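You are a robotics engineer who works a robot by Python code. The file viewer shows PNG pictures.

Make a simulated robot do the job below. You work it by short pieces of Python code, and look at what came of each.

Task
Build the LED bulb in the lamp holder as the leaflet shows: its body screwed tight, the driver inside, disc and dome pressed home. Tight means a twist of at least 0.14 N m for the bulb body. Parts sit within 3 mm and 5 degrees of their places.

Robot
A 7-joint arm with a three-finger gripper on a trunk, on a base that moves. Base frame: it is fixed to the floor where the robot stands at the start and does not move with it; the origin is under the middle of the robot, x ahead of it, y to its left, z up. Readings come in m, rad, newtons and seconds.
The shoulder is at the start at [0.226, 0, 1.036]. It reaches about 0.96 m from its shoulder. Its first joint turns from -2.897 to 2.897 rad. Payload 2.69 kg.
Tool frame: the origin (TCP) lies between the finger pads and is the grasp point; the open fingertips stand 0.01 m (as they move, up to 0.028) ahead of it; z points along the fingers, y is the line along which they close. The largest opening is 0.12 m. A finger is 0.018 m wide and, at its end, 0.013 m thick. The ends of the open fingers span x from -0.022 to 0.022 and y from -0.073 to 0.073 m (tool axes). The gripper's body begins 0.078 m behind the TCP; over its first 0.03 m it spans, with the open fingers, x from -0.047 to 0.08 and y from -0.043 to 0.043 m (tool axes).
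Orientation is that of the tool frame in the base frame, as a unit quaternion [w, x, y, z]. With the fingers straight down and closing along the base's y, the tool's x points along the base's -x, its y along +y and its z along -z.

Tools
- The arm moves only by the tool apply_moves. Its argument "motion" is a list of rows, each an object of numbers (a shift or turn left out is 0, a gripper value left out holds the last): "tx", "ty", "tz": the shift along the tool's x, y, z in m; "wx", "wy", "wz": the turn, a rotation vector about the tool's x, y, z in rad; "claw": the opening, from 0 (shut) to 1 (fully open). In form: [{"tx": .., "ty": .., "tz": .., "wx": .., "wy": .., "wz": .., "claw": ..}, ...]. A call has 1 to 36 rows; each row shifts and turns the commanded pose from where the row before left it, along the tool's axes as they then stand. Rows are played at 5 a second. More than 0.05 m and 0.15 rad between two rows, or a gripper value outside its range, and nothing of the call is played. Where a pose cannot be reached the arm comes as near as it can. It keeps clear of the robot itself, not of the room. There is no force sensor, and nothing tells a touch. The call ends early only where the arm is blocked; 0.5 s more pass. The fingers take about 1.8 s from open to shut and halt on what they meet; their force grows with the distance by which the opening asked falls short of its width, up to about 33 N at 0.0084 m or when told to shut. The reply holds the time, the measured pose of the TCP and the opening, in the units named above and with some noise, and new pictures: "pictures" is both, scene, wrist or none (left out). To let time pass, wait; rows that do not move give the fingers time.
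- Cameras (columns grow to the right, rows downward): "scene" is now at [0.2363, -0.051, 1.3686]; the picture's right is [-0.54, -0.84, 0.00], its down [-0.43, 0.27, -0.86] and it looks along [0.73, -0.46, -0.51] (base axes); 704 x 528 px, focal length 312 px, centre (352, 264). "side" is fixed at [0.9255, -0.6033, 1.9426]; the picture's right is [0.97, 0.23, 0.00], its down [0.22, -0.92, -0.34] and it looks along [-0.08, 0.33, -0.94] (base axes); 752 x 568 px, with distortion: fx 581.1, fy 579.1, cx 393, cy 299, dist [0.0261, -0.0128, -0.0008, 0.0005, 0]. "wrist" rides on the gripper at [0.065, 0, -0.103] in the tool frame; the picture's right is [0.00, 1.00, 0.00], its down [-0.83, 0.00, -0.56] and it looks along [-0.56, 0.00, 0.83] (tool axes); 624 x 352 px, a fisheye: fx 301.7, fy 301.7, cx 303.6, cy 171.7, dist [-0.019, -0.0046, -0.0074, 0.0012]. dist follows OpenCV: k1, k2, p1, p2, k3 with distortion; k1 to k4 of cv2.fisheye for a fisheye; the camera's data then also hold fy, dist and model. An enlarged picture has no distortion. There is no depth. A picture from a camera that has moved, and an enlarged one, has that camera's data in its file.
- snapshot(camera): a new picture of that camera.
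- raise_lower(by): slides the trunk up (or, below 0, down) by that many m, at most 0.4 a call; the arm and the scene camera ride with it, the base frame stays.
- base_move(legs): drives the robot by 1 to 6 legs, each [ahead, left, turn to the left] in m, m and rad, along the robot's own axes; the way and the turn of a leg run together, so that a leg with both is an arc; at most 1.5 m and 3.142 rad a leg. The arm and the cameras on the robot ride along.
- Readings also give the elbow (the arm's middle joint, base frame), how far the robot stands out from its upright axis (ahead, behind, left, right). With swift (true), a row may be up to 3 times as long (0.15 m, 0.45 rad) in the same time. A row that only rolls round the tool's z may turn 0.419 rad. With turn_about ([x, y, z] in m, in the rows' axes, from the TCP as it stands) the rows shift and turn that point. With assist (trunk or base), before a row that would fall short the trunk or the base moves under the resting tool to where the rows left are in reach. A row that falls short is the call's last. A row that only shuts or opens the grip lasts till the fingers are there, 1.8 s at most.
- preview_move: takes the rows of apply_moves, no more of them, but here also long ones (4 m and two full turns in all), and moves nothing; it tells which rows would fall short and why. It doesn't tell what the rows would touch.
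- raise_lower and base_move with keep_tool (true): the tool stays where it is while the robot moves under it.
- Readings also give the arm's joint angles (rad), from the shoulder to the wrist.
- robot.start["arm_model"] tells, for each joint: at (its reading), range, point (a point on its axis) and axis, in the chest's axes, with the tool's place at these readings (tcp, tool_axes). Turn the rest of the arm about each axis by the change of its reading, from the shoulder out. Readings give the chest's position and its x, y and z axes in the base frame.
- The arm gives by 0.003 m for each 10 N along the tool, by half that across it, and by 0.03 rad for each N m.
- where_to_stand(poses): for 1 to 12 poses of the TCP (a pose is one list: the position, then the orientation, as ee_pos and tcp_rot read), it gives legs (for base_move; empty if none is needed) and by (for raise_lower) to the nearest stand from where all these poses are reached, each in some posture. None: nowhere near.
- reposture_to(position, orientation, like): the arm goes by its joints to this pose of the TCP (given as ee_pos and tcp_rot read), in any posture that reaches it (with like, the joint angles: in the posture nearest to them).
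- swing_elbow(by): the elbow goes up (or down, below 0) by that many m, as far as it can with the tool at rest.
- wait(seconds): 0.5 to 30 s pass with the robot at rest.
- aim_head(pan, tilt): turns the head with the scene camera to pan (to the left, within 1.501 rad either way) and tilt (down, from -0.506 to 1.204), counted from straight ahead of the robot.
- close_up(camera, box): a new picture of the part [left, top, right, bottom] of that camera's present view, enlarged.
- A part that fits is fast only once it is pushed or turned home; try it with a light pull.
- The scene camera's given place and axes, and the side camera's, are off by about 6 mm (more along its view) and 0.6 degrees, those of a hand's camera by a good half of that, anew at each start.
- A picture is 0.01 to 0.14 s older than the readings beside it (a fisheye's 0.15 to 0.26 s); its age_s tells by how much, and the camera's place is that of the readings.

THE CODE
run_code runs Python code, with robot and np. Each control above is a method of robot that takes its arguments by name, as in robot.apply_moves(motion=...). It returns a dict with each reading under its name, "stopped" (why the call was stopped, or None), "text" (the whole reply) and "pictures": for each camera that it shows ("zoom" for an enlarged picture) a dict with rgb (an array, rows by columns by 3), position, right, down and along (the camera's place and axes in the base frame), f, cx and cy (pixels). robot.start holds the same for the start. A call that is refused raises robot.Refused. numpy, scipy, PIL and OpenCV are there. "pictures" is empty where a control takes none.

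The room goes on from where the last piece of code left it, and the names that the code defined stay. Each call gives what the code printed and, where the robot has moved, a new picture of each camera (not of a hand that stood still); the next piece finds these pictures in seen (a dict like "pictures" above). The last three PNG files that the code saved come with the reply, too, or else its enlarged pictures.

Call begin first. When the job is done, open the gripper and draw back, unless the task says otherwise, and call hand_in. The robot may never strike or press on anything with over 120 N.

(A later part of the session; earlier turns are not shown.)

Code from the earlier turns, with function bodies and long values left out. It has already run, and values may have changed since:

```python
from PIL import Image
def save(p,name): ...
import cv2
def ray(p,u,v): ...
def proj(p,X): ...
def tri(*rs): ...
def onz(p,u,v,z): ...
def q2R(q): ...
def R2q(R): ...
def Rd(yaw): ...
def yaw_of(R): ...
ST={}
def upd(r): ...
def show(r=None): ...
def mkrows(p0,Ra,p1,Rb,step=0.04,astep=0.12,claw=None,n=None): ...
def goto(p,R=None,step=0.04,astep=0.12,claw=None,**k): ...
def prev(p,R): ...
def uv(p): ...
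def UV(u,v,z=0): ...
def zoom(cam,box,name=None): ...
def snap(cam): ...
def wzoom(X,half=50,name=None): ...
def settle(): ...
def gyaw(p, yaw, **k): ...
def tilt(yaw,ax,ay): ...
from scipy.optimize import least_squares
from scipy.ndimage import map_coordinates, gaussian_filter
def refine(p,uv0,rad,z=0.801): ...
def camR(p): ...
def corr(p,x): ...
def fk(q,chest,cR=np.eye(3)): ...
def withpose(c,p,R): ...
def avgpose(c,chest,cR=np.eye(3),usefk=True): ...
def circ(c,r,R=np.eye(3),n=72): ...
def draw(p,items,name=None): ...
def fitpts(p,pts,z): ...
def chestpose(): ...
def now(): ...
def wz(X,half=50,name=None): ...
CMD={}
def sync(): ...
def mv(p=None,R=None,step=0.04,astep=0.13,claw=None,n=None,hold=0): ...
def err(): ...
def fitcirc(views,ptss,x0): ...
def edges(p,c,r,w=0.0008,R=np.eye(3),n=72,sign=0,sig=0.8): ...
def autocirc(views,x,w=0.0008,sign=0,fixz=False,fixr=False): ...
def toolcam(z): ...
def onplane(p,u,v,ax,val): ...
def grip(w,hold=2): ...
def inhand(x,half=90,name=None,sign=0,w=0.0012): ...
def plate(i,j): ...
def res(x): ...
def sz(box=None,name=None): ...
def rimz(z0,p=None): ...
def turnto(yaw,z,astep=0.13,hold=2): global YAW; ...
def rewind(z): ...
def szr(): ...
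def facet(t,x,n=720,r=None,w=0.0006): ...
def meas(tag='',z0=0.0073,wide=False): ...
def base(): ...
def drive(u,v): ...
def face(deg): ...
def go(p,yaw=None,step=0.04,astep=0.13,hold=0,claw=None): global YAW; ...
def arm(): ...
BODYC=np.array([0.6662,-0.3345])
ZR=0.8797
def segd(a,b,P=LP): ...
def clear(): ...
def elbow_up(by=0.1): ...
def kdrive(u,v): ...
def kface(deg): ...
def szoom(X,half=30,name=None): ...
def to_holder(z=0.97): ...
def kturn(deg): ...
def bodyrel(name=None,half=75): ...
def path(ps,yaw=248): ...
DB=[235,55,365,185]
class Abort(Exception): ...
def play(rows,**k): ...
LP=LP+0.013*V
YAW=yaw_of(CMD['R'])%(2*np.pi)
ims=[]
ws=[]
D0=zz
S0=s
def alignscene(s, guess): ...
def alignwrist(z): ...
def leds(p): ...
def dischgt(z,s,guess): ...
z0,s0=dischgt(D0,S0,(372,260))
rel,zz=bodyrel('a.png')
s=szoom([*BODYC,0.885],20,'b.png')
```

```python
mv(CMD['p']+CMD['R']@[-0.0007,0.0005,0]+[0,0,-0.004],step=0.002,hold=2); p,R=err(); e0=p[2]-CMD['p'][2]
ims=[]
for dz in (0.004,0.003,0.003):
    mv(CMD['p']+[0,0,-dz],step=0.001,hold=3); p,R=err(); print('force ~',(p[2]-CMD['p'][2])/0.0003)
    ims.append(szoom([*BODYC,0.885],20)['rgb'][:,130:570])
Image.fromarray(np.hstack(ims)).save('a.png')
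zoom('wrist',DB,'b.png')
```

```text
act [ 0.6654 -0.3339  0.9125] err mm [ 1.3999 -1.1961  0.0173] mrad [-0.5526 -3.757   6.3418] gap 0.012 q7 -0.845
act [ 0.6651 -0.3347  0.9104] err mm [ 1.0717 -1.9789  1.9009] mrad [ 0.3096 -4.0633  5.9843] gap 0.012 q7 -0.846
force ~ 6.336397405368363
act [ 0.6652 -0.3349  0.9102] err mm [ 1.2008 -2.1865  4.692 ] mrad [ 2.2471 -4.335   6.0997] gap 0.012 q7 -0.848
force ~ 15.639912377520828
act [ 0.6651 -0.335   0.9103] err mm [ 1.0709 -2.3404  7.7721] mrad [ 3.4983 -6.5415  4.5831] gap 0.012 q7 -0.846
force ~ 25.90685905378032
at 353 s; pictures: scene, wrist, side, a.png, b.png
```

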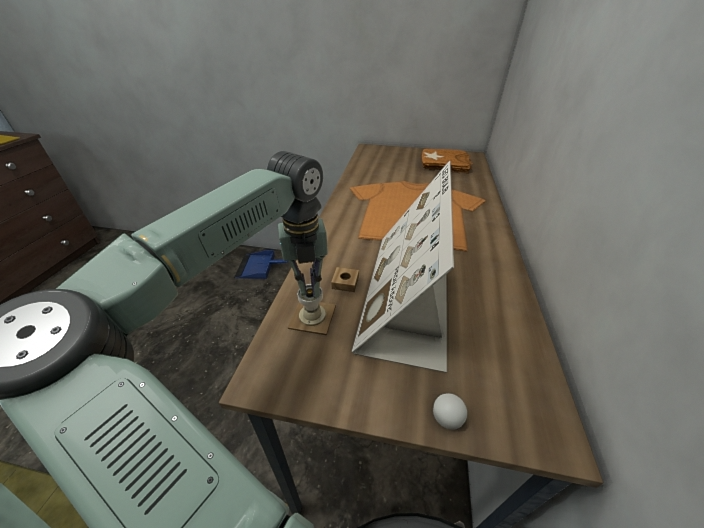

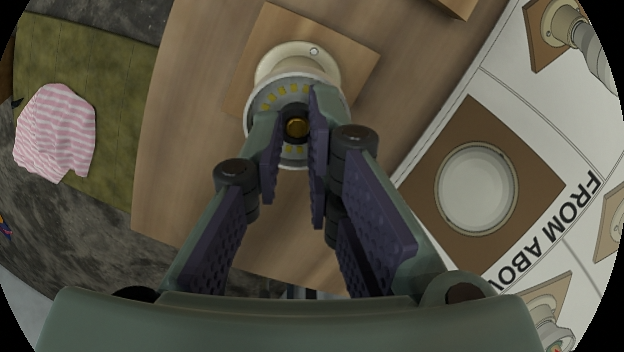

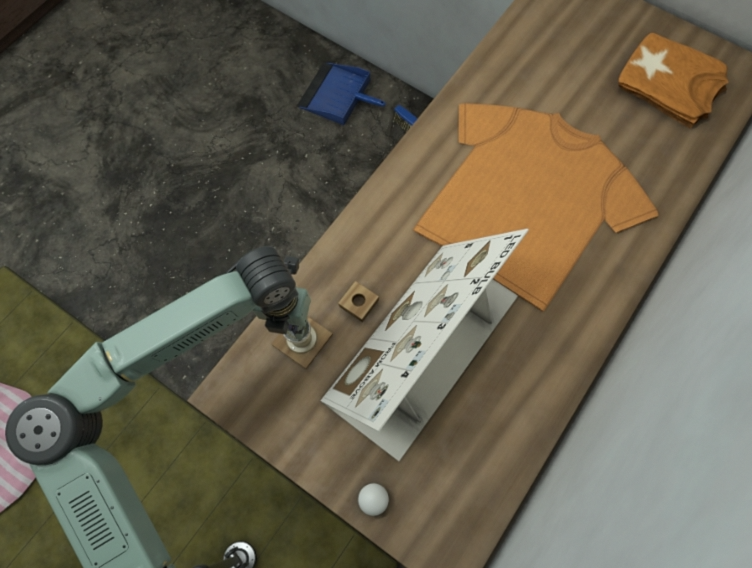

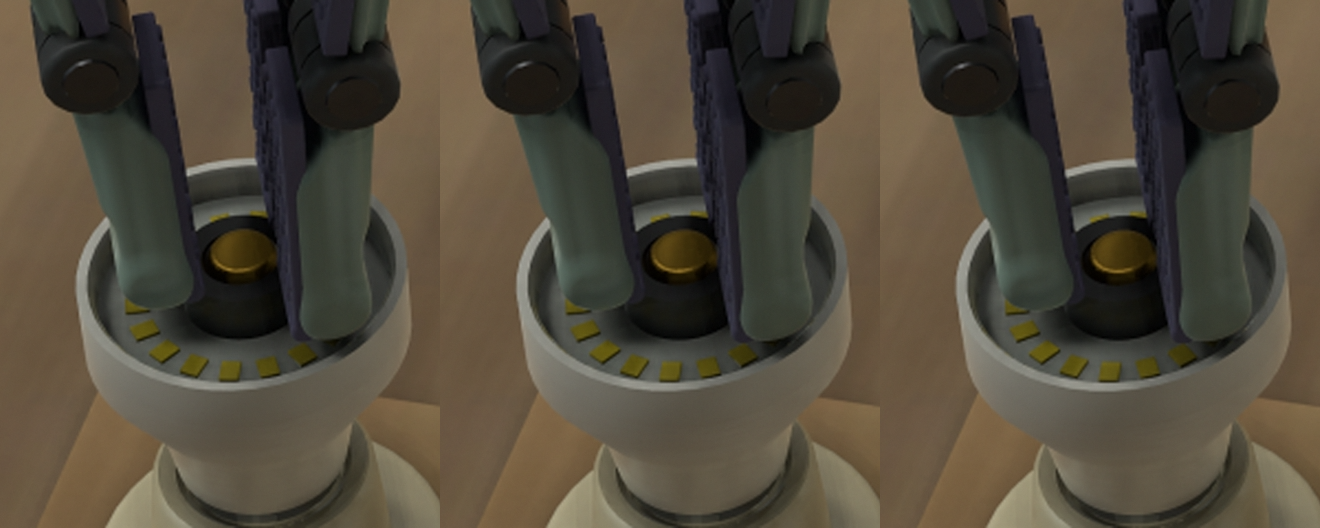

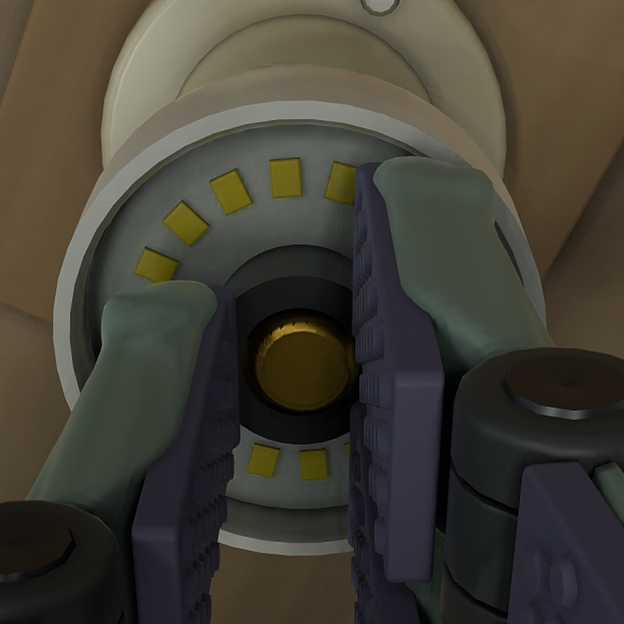

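```python
mv(CMD['p']+[0,0,0.012],step=0.003,hold=2); p,R=err(); grip(0.028,1)
rel,zz=bodyrel(None)
mv(CMD['p']+CMD['R']@[rel[0],rel[1]-0.0005,rel[2]-0.0283],step=0.002,hold=3); err()
rel,zz=bodyrel(None)
grip(0.0175,3)
ims=[szoom([*BODYC,0.885],20)['rgb'][:,130:570]]
for dz in (0.002,0.004):
    mv(CMD['p']+[0,0,dz],step=0.001,hold=3); err(); ims.append(szoom([*BODYC,0.885],20)['rgb'][:,130:570])
Image.fromarray(np.hstack(ims)).save('a.png'); zoom('wrist',DB,'b.png')
```

```text
act [ 0.665  -0.335   0.9146] err mm [ 0.978  -2.3144  0.144 ] mrad [-1.8766 -3.9602  5.3523] gap 0.012 q7 -0.843
asked 0.028 gap 0.0279 None
body rim (array([ 0.6664, -0.3351,  0.8797,  0.0272]), np.float64(0.056491500141666456), 53) in tool [-0.0001  0.0013  0.035 ]
act [ 0.6646 -0.3346  0.9093] err mm [-0.1701 -1.8034  1.4777] mrad [ 0.346  -0.4861  6.2632] gap 0.0282 q7 -0.848
body rim (array([ 0.6656, -0.3349,  0.8797,  0.0272]), np.float64(0.05960055385240137), 51) in tool [-0.0004  0.001   0.0296]
asked 0.0175 gap 0.0184 None
act [ 0.6654 -0.3351  0.909 ] err mm [ 0.5763 -2.3421 -0.832 ] mrad [1.0276 0.157  6.3749] gap 0.0184 q7 -0.85
act [ 0.6655 -0.3341  0.9131] err mm [ 0.7305 -1.3666 -0.7023] mrad [2.7006 1.0259 6.4213] gap 0.0174 q7 -0.848
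at 361 s; pictures: scene, wrist, side, a.png, b.png
```

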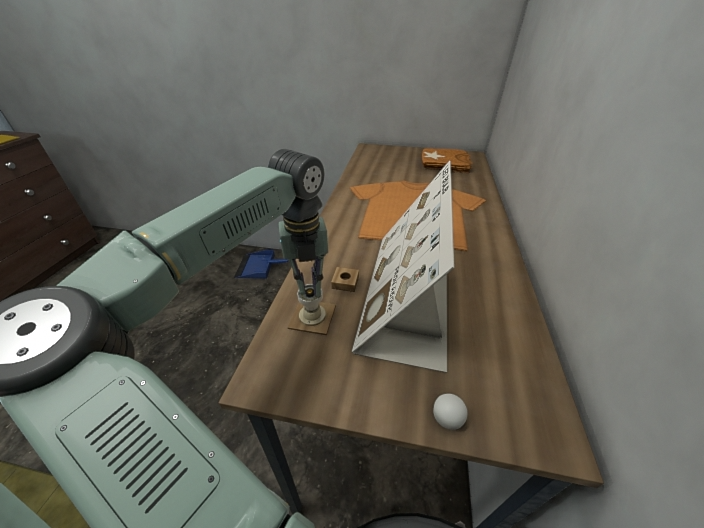

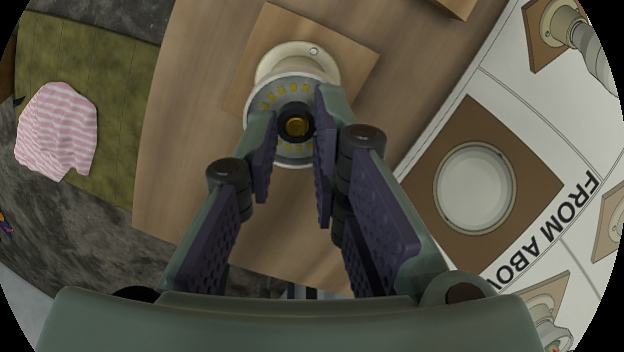

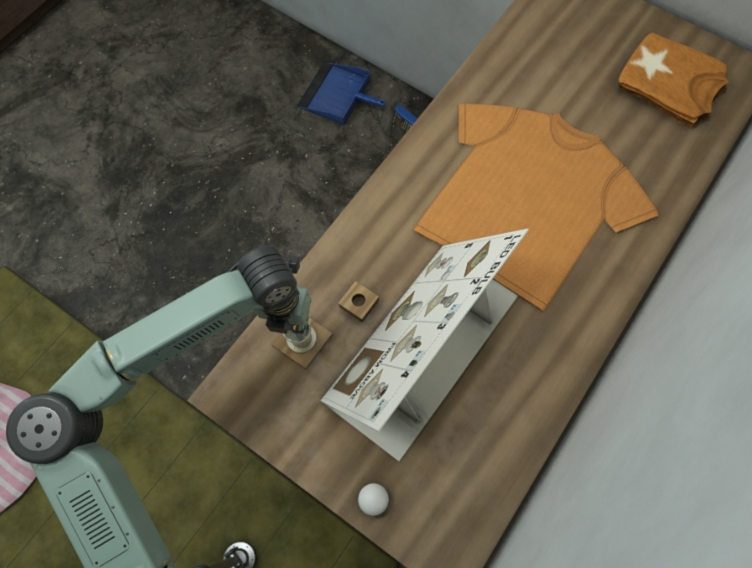

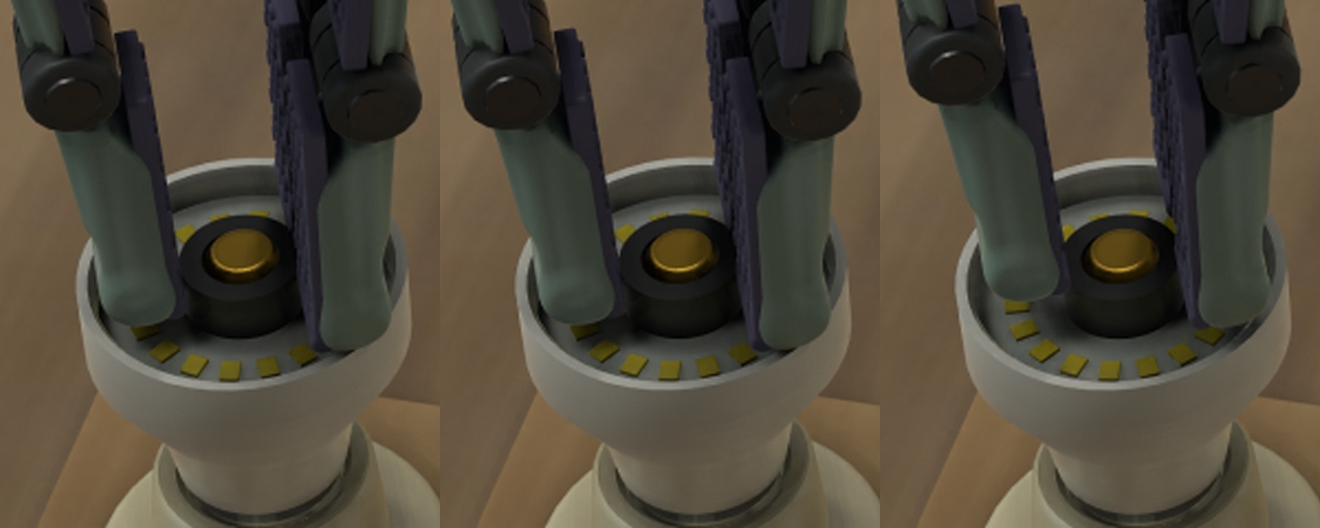

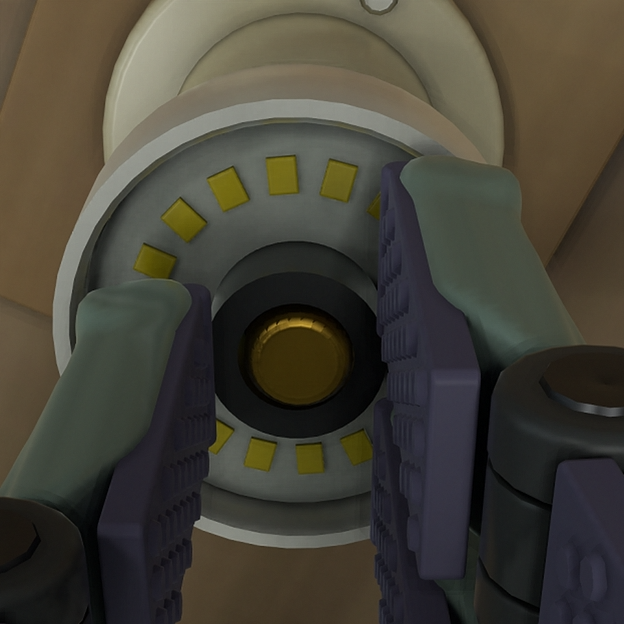

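```python
grip(0.026,1); rel,zz=bodyrel(None)
mv(CMD['p']+CMD['R']@[rel[0],rel[1]-0.0005,rel[2]-0.0282],step=0.002,hold=3); err()
grip(0.015,3)
ims=[szoom([*BODYC,0.885],20)['rgb'][:,130:570]]
for dz in (0.0015,0.001,0.001,0.001,0.002):
    mv(CMD['p']+[0,0,dz],step=0.001,hold=2); err(); ims.append(szoom([*BODYC,0.885],20)['rgb'][:,130:570])
Image.fromarray(np.vstack([np.hstack(ims[:3]),np.hstack(ims[3:])])).save('c.png')
grip(0.03,0); mv(CMD['p']+[0,0,0.02],step=0.01,claw=0.07/0.12,hold=5)
rel,D1=bodyrel(None); save(D1,'a.png'); S1=szoom([*BODYC,0.88],20,'b.png')
z1,s1=dischgt(D1,S1,(372,260))
```

```text
asked 0.026 gap 0.0263 None
body rim (array([ 0.6655, -0.3347,  0.8797,  0.0272]), np.float64(0.03137734220205052), 50) in tool [-0.0006 -0.0001  0.0334]
act [ 0.6655 -0.3354  0.9089] err mm [ 1.2696 -2.0008  0.2851] mrad [ 1.1625 -0.546   5.9611] gap 0.0263 q7 -0.85
asked 0.015 gap 0.0189 None
act [ 0.6651 -0.3355  0.9085] err mm [ 0.894  -2.1224 -1.5732] mrad [ 2.4778 -0.1317  6.5752] gap 0.0189 q7 -0.852
act [ 0.6652 -0.3355  0.9085] err mm [ 1.0038 -2.1297 -2.6392] mrad [ 0.7867 -0.6034  5.8595] gap 0.0189 q7 -0.85
act [ 0.665  -0.3352  0.9087] err mm [ 0.7138 -1.8381 -3.4156] mrad [ 0.2467 -0.1433  6.5761] gap 0.0182 q7 -0.85
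act [ 0.6652 -0.3349  0.9118] err mm [ 0.9729 -1.4774 -1.2747] mrad [ 1.6311 -0.5235  6.4263] gap 0.014 q7 -0.848
act [ 0.6659 -0.3349  0.9143] err mm [ 1.6781 -1.4999 -0.7567] mrad [ 0.894  -1.0596  6.1144] gap 0.014 q7 -0.848
asked 0.03 gap 0.0301 None
body rim (array([ 0.6662, -0.3347,  0.8797,  0.0272]), np.float64(0.05133403540049861), 74) in tool [-0.0007  0.0013  0.055 ]
LED ring [ 0.6662 -0.3339  0.8759  0.0175] rms 0.07747990321187757 below rim mm 3.8018430098960554 18 15
at 372 s; pictures: scene, wrist, side, c.png, a.png, b.png
```

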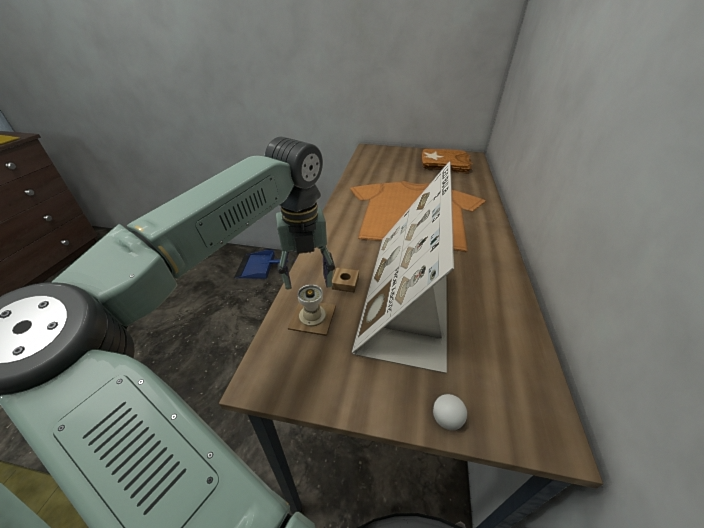

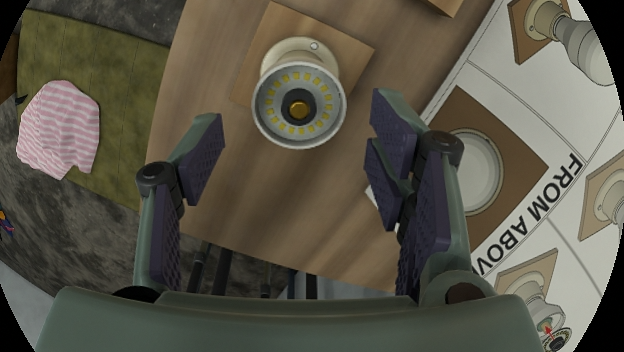

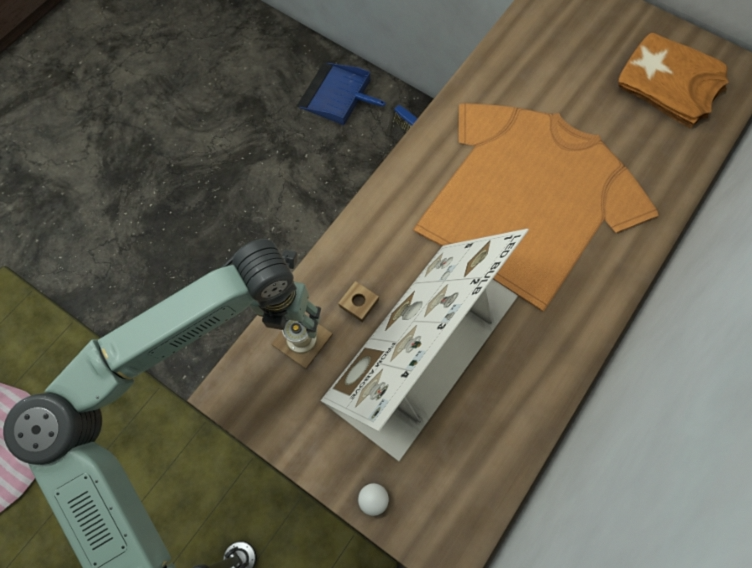

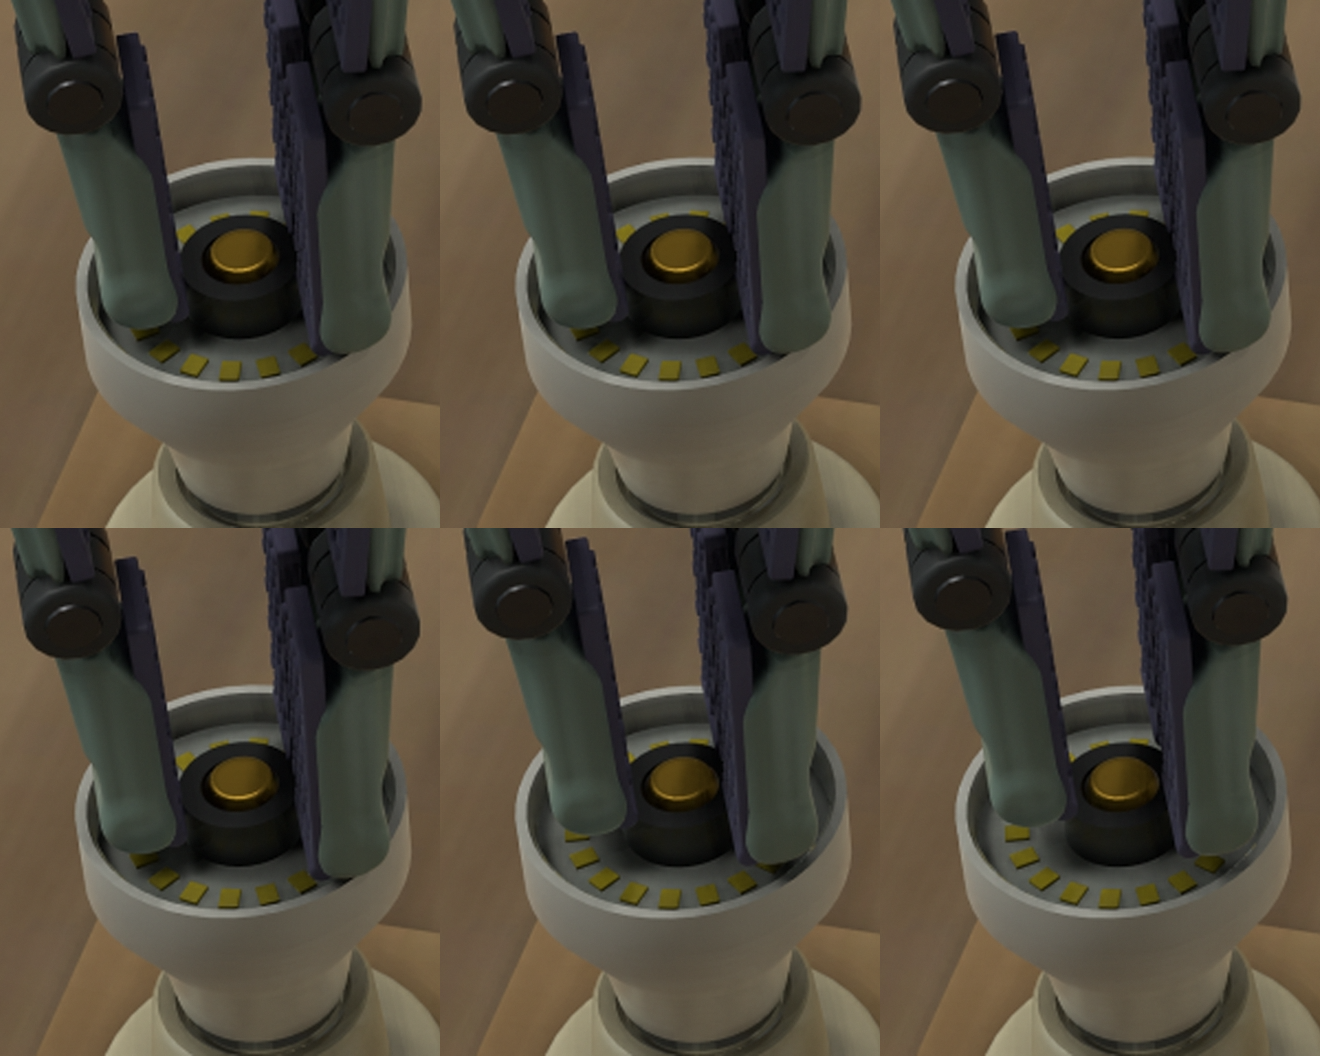

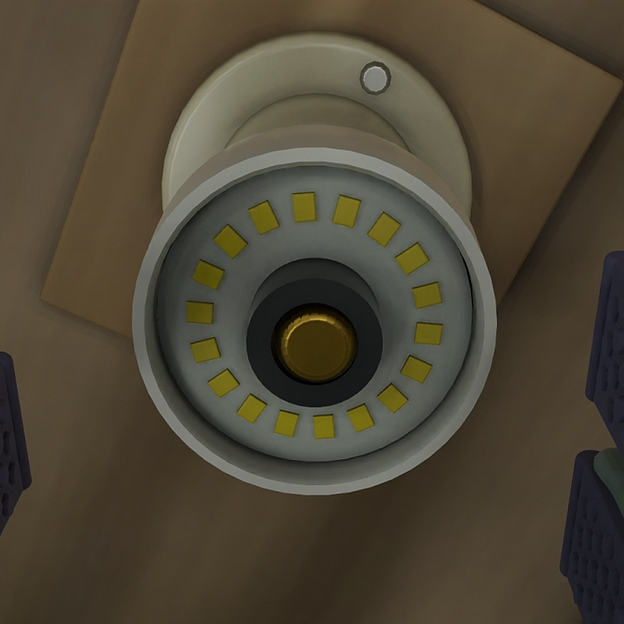

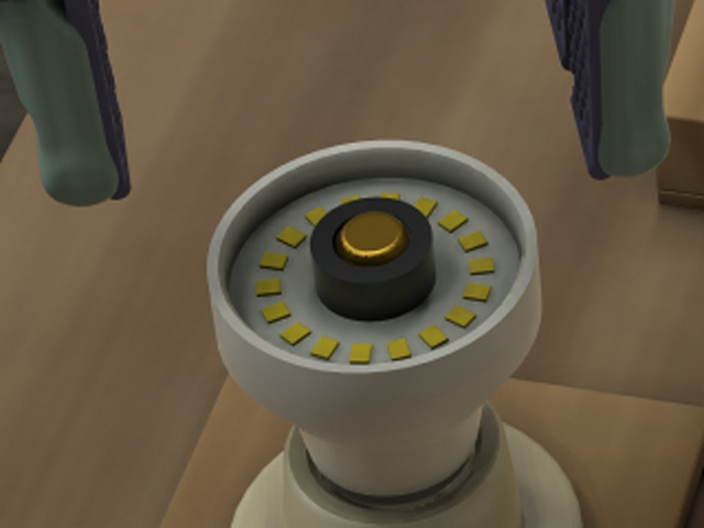

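```python
HP=np.array([[x,y,z] for x in (-0.024,0,0.024) for y in (-0.06,-0.03,0,0.03,0.06) for z in (0.05,0.028,0,-0.03,-0.06)]+[[x,y,z] for x in (-0.047,0,0.04) for y in (-0.045,0,0.045) for z in (-0.078,-0.11,-0.14)]+[[x,y,z] for x in (0.06,0.095) for y in (-0.015,0.015) for z in (-0.09,-0.13)]+[[0.057*np.cos(a),0.057*np.sin(a),z] for a in np.arange(0,6.2,0.52) for z in (-0.2,-0.235)])
from scipy.spatial import cKDTree
KD=cKDTree(LP)
_go=go
def go(p,yaw=None,**k):
    y1=YAW if yaw is None else np.radians(yaw); m=9
    for s in np.linspace(0,1,25):
        q=CMD['p']+(np.array(p)-CMD['p'])*s; m=min(m,KD.query(q+HP@Rd(YAW+(y1-YAW)*s).T)[0].min())
    if m<0.02: raise Abort('leaflet clearance %.3f'%m)
    return _go(p,yaw,**k)
sync(); YAW=np.radians(273)
go([*BODYC,1.0]); go(UV(0.16,0.03,1.02),200,claw=0.08/0.12); clear()
go(UV(0.30,0.02,1.02),158); clear()
go(UV(0.409,0.03,0.99),158,hold=2); clear(); err()
DOME=np.array([0.886,-0.602,0.815])
MV=[wz(DOME,50,'a.png')]
upd(robot.aim_head(pan=0.1,tilt=0.9))
```

```text
tool [0.161  0.0301] 1.0193 elbow [-0.0163 -0.271 ] 1.1558 {'upper': np.float64(0.31), 'fore': np.float64(0.253), 'wrist': np.float64(0.173)} q2 1.857 q7 0.232
tool [0.2999 0.0184] 1.0177 elbow [-0.0024 -0.155 ] 1.167 {'upper': np.float64(0.306), 'fore': np.float64(0.181), 'wrist': np.float64(0.088)} q2 1.881 q7 0.457
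tool [0.4082 0.0289] 0.9909 elbow [ 0.0557 -0.0439] 1.1822 {'upper': np.float64(0.266), 'fore': np.float64(0.141), 'wrist': np.float64(0.057)} q2 1.944 q7 0.134
act [ 0.8736 -0.633   0.9909] err mm [-0.8498 -0.1269  0.9474] mrad [-3.6711 -1.6807 -2.9799] gap 0.0799 q7 0.134
at 379 s; pictures: scene, wrist, side, a.png
```

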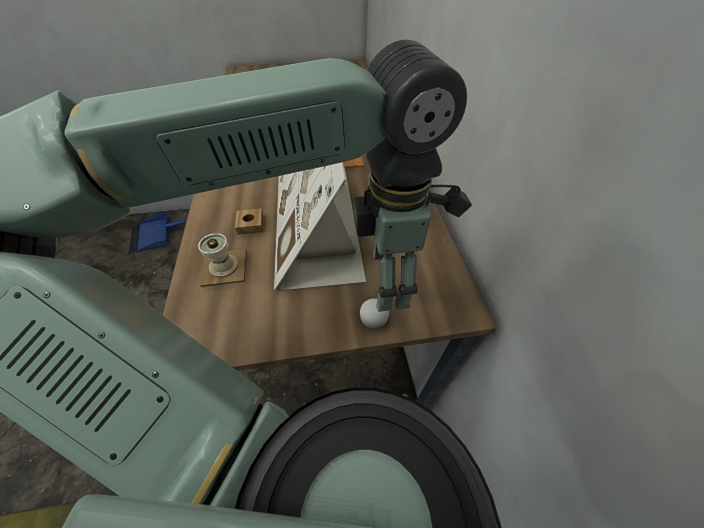

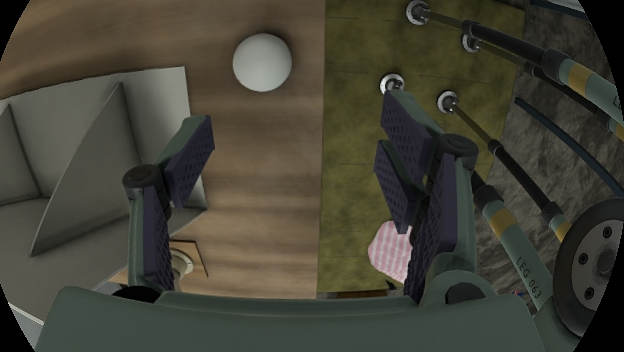

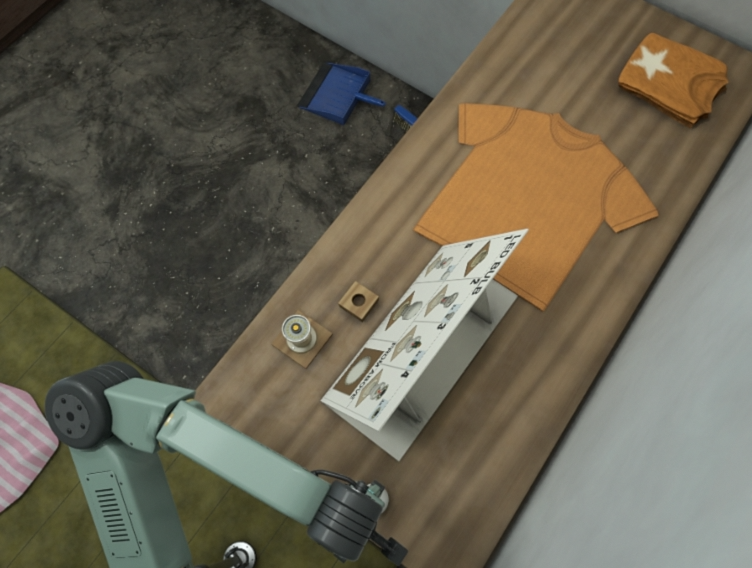

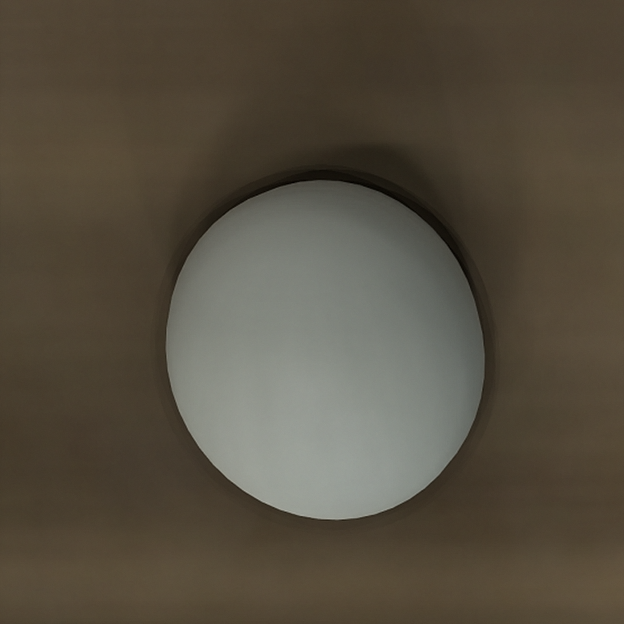

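```python
go(UV(0.50,0.05,0.93),158); clear(); go(UV(0.51,0.055,0.86),158,hold=3); clear(); err()
MV.append(wz(DOME,60,'a.png'))
s=szoom(DOME,28,'c.png')
go(UV(0.50,0.055,0.90),158); go(UV(0.409,0.062,0.895),158,hold=3); clear(); err()
MV.append(wz(DOME,65,'b.png'))
```

```text
tool [0.5003 0.0492] 0.9332 elbow [0.1374 0.0499] 1.1508 {'upper': np.float64(0.184), 'fore': np.float64(0.077), 'wrist': np.float64(0.097)} q2 1.869 q7 -0.08
tool [0.511  0.0548] 0.8609 elbow [0.1509 0.0681] 1.1228 {'upper': np.float64(0.159), 'fore': np.float64(0.036), 'wrist': np.float64(0.101)} q2 1.805 q7 -0.124
act [ 0.9782 -0.6492  0.8604] err mm [ 0.7464 -1.6504  0.4016] mrad [-4.4948 -3.3803 -3.6687] gap 0.0799 q7 -0.124
tool [0.4121 0.0608] 0.895 elbow [ 0.0557 -0.013 ] 1.1196 {'upper': np.float64(0.243), 'fore': np.float64(0.052), 'wrist': np.float64(0.028)} q2 1.78 q7 0.115
act [ 0.8877 -0.6055  0.895 ] err mm [ 1.2095 -2.2215 -0.0249] mrad [-5.0648 -3.1838 -3.3461] gap 0.0799 q7 0.115
at 384 s; pictures: scene, wrist, side, a.png, c.png, b.png
```

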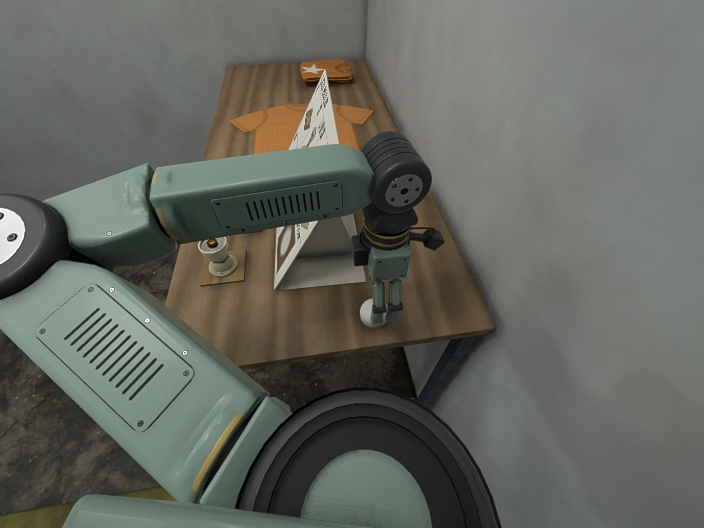

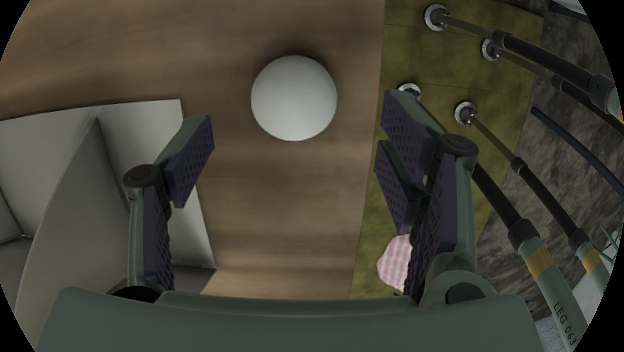

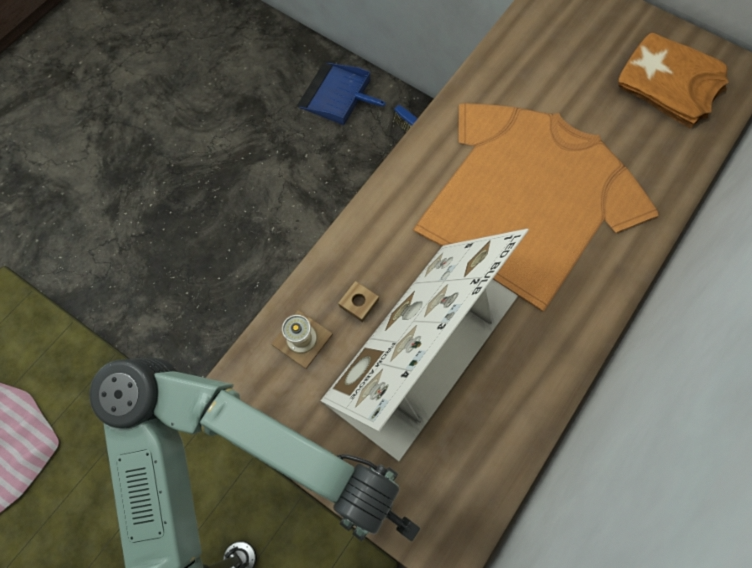

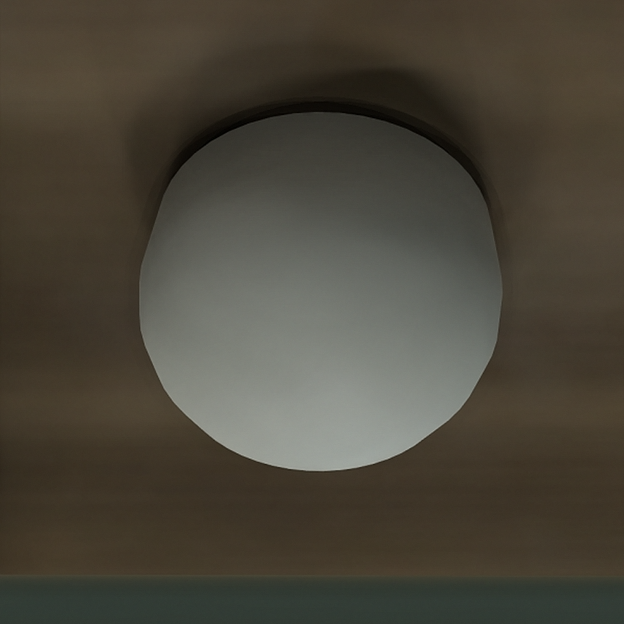

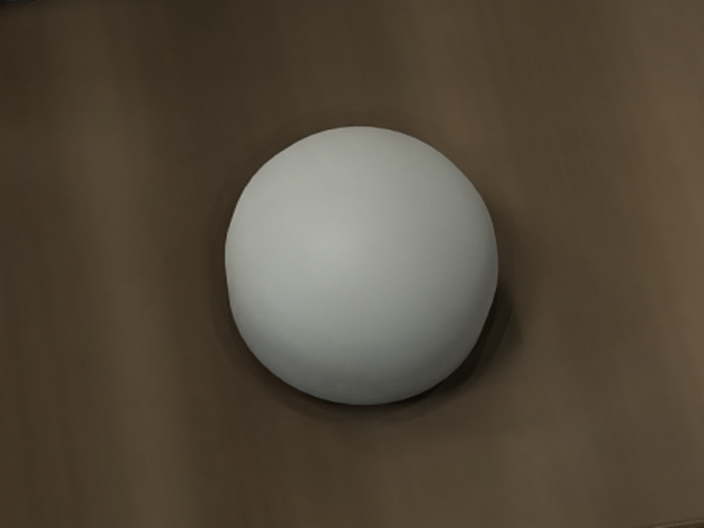

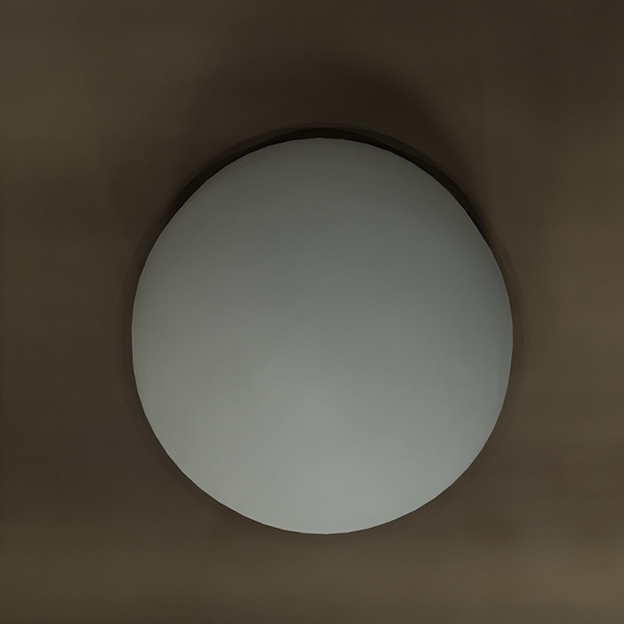

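```python
def sil(p,c0,n=90,rmin=120,rmax=260):
    g=gaussian_filter(p['rgb'].astype(float),(0.8,0.8,0)); B=g[...,2]; out=[]
    for a in np.linspace(0,2*np.pi,n,endpoint=False):
        rs=np.arange(rmin,rmax,0.25); u=c0[0]+rs*np.cos(a); v=c0[1]+rs*np.sin(a)
        s=map_coordinates(B,[v,u],order=1,mode='nearest'); d=s[:-4]-s[4:]; i=np.argmax(d)+2; out.append((u[i],v[i]))
    return np.array(out)
SIL=[sil(MV[0],(325,350)),sil(MV[1],(320,292)),sil(MV[2],(322,336))]
def profile(x):
    z0,r0,z1,R,H,pw=x
    a=np.linspace(0,np.pi/2,30)
    zs=np.r_[np.linspace(z0,z1,10)[:-1],z1+H*np.sin(a)**pw]; rs=np.r_[np.linspace(r0,R,10)[:-1],R*np.cos(a)**pw]
    return zs,np.nan_to_num(rs)
def silres(c,prof,p,pts,dz=0):
    zs,rs=prof; D=np.array([ray(p,u,v)[1] for u,v in pts]); o=p['position']
    P=o[None,None,:2]+D[:,None,:2]*((zs[None,:]+dz-o[2])/D[:,2:3])[...,None]
    return (np.linalg.norm(P-np.array(c),axis=2)-rs[None,:]).min(1)
def res(x): return np.concatenate([silres(x[:2],profile(x[2:]),p,s) for p,s in zip(MV,SIL)])*1000
s=least_squares(res,[0.886,-0.602,0.802,0.0272,0.816,0.0285,0.022,1.0],x_scale=[.001]*7+[0.1],loss='soft_l1',f_scale=0.3); XD=s.x; print(XD,np.median(np.abs(s.fun)),uv(XD[:2]))
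zs,rs=profile(XD[2:])
Image.fromarray(np.hstack([draw(p,[circ([*XD[:2],zs[i]],rs[i]) for i in (0,9,18,27)]) for p in MV])).save('a.png')
```

```text
[ 0.8851 -0.6015  0.8029  0.0266  0.8197  0.028   0.0224  1.2734] 0.38939009488109244 [0.4071 0.0631]
at 384 s; pictures: a.png
```

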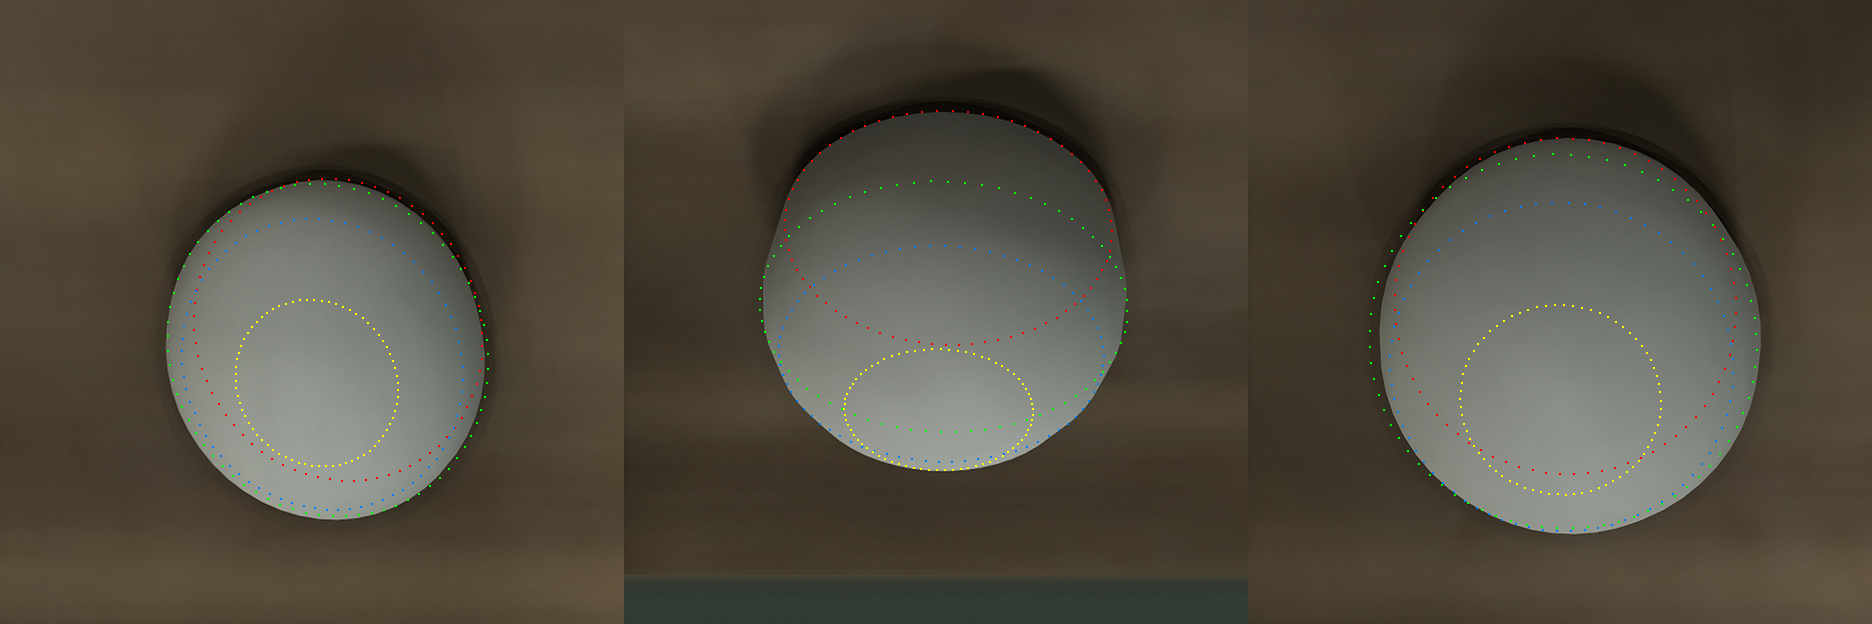

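```python
def res(x):
    o=x[8:].reshape(3,2)
    return np.r_[np.concatenate([silres(x[:2]+oo,profile(x[2:8]),p,s) for p,s,oo in zip(MV,SIL,o)])*1000,x[8:]*1000*0.5]
s=least_squares(res,np.r_[XD,np.zeros(6)],x_scale=[.001]*7+[0.1]+[.001]*6,loss='soft_l1',f_scale=0.2); XD2=s.x; print(XD2,np.median(np.abs(s.fun)))
PROF=profile(XD2[2:8]); DC=XD2[:2]+XD2[12:14]; v=MV[2]
rel=v['R'].T@(np.r_[DC,XD2[4]]-v['P']); print('ring in tool',rel)
tgt=CMD['p']+CMD['R']@[rel[0],rel[1],0]
go([tgt[0],tgt[1],0.865],158,step=0.015); clear()
elbow_before=ST['r']['elbow']
go([tgt[0],tgt[1],0.836],158,step=0.01,hold=3); clear(); err()
MB=[200,35,400,235]
t=toolcam(zoom('wrist',MB,'a.png')); s=szoom(DOME,30,'b.png')
```

```text
[ 0.8846 -0.6012  0.8029  0.0272  0.8145  0.0282  0.0247  0.9835  0.0002
  0.0009  0.      0.     -0.0002 -0.001 ] 0.04257972140122614
ring in tool [-0.0047 -0.0021  0.0805]
tool [0.4049 0.063 ] 0.8656 elbow [ 0.0494 -0.0127] 1.1066 {'upper': np.float64(0.242), 'fore': np.float64(0.035), 'wrist': np.float64(0.023)} q2 1.747 q7 0.124
tool [0.4043 0.0624] 0.836 elbow [ 0.0501 -0.0064] 1.0879 {'upper': np.float64(0.235), 'fore': np.float64(0.029), 'wrist': np.float64(0.023)} q2 1.71 q7 0.11
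act [ 0.8821 -0.601   0.8365] err mm [-0.8178 -1.5369  0.4748] mrad [-4.7516 -2.9435 -3.8318] gap 0.0799 q7 0.11
at 386 s; pictures: scene, wrist, side, a.png, b.png
```

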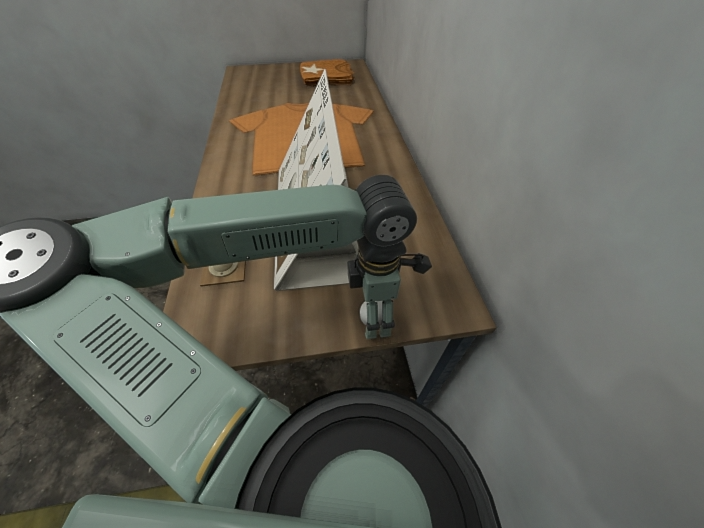

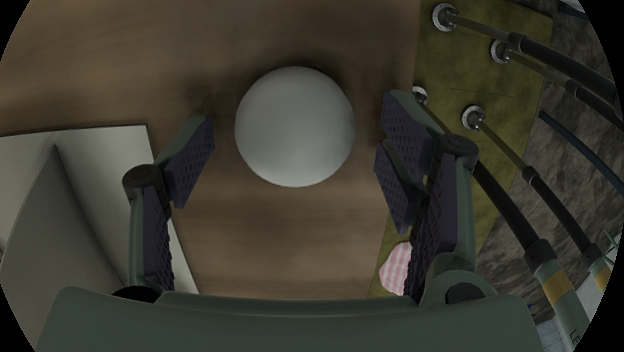

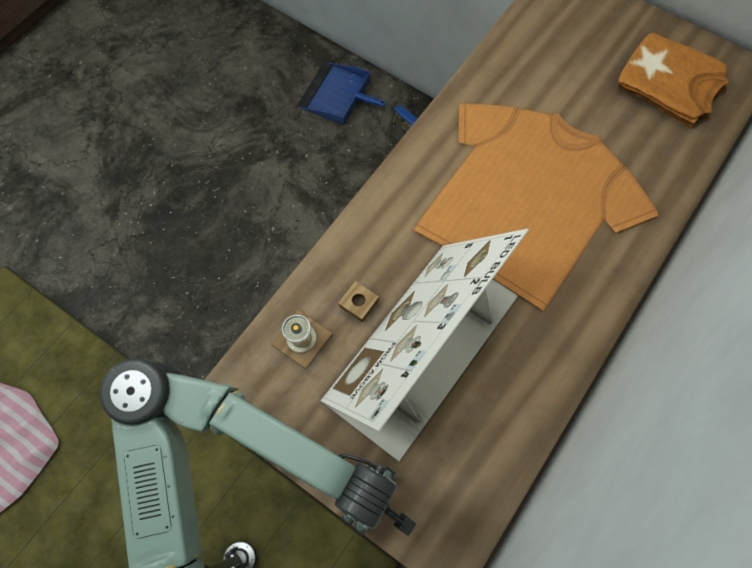

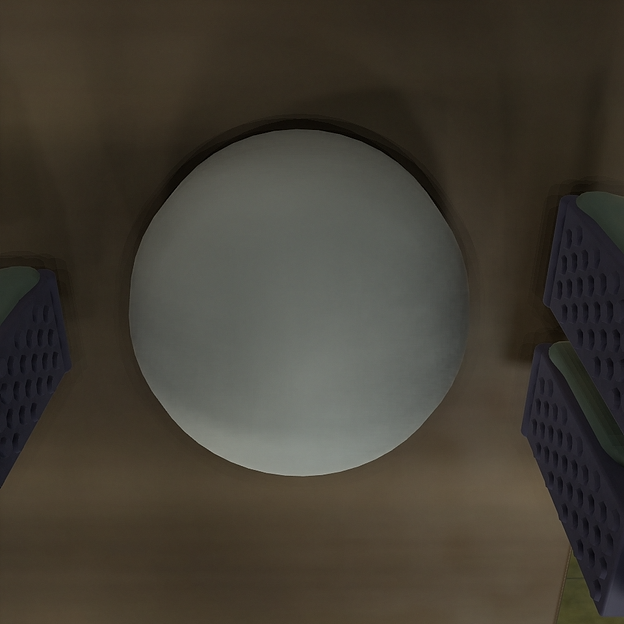

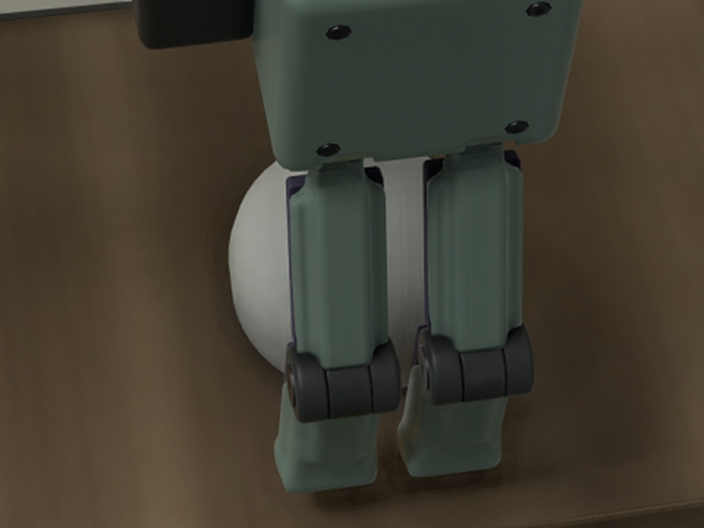

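```python
PT=(-(PROF[0]-XD2[4]),PROF[1])   # profile in tool axes about the widest ring
def domefit(t,z0,c0=(300,302),mask=None,fixz=False):
    S=sil(t,c0,120,130,215)
    if mask is not None: S=S[mask(S)]
    f=lambda x:np.r_[silres(x[:2],PT,t,S,x[2])*1000,[(x[2]-z0)*(1e5 if fixz else 100)]]
    s=least_squares(f,[0,0,z0],x_scale=.001,loss='cauchy',f_scale=0.15); print('dome ring in tool',s.x,np.median(np.abs(s.fun)).round(3),len(S)); return s.x
d=domefit(t,0.022)
mv(CMD['p']+CMD['R']@[d[0],d[1]-0.0002,d[2]-0.0185],step=0.003,hold=3); err(); clear()
t=toolcam(zoom('wrist',MB)); d=domefit(t,0.0185)
grip(0.064); grip(0.058); grip(0.050)
TD=toolcam(zoom('wrist',MB,'a.png')); MASK=lambda S:np.abs(S[:,0]-305)<135
DM=domefit(TD,d[2],mask=MASK)
```

```text
dome ring in tool [ 0.0022 -0.0004  0.0216] 0.038 120
act [ 0.8833 -0.6006  0.8343] err mm [-1.8727 -0.8018  1.362 ] mrad [-4.9894 -3.5024 -3.8302] gap 0.0799 q7 0.108
tool [0.4048 0.064 ] 0.8336 elbow [ 0.0513 -0.0098] 1.0859 {'upper': np.float64(0.236), 'fore': np.float64(0.028), 'wrist': np.float64(0.022)} q2 1.707 q7 0.108
dome ring in tool [0.0006 0.0007 0.0191] 0.041 120
asked 0.064 gap 0.0642 None
asked 0.058 gap 0.058 None
asked 0.05 gap 0.0539 None
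dome ring in tool [0.0004 0.0002 0.0186] 0.096 71
at 390 s; pictures: scene, wrist, side, a.png
```

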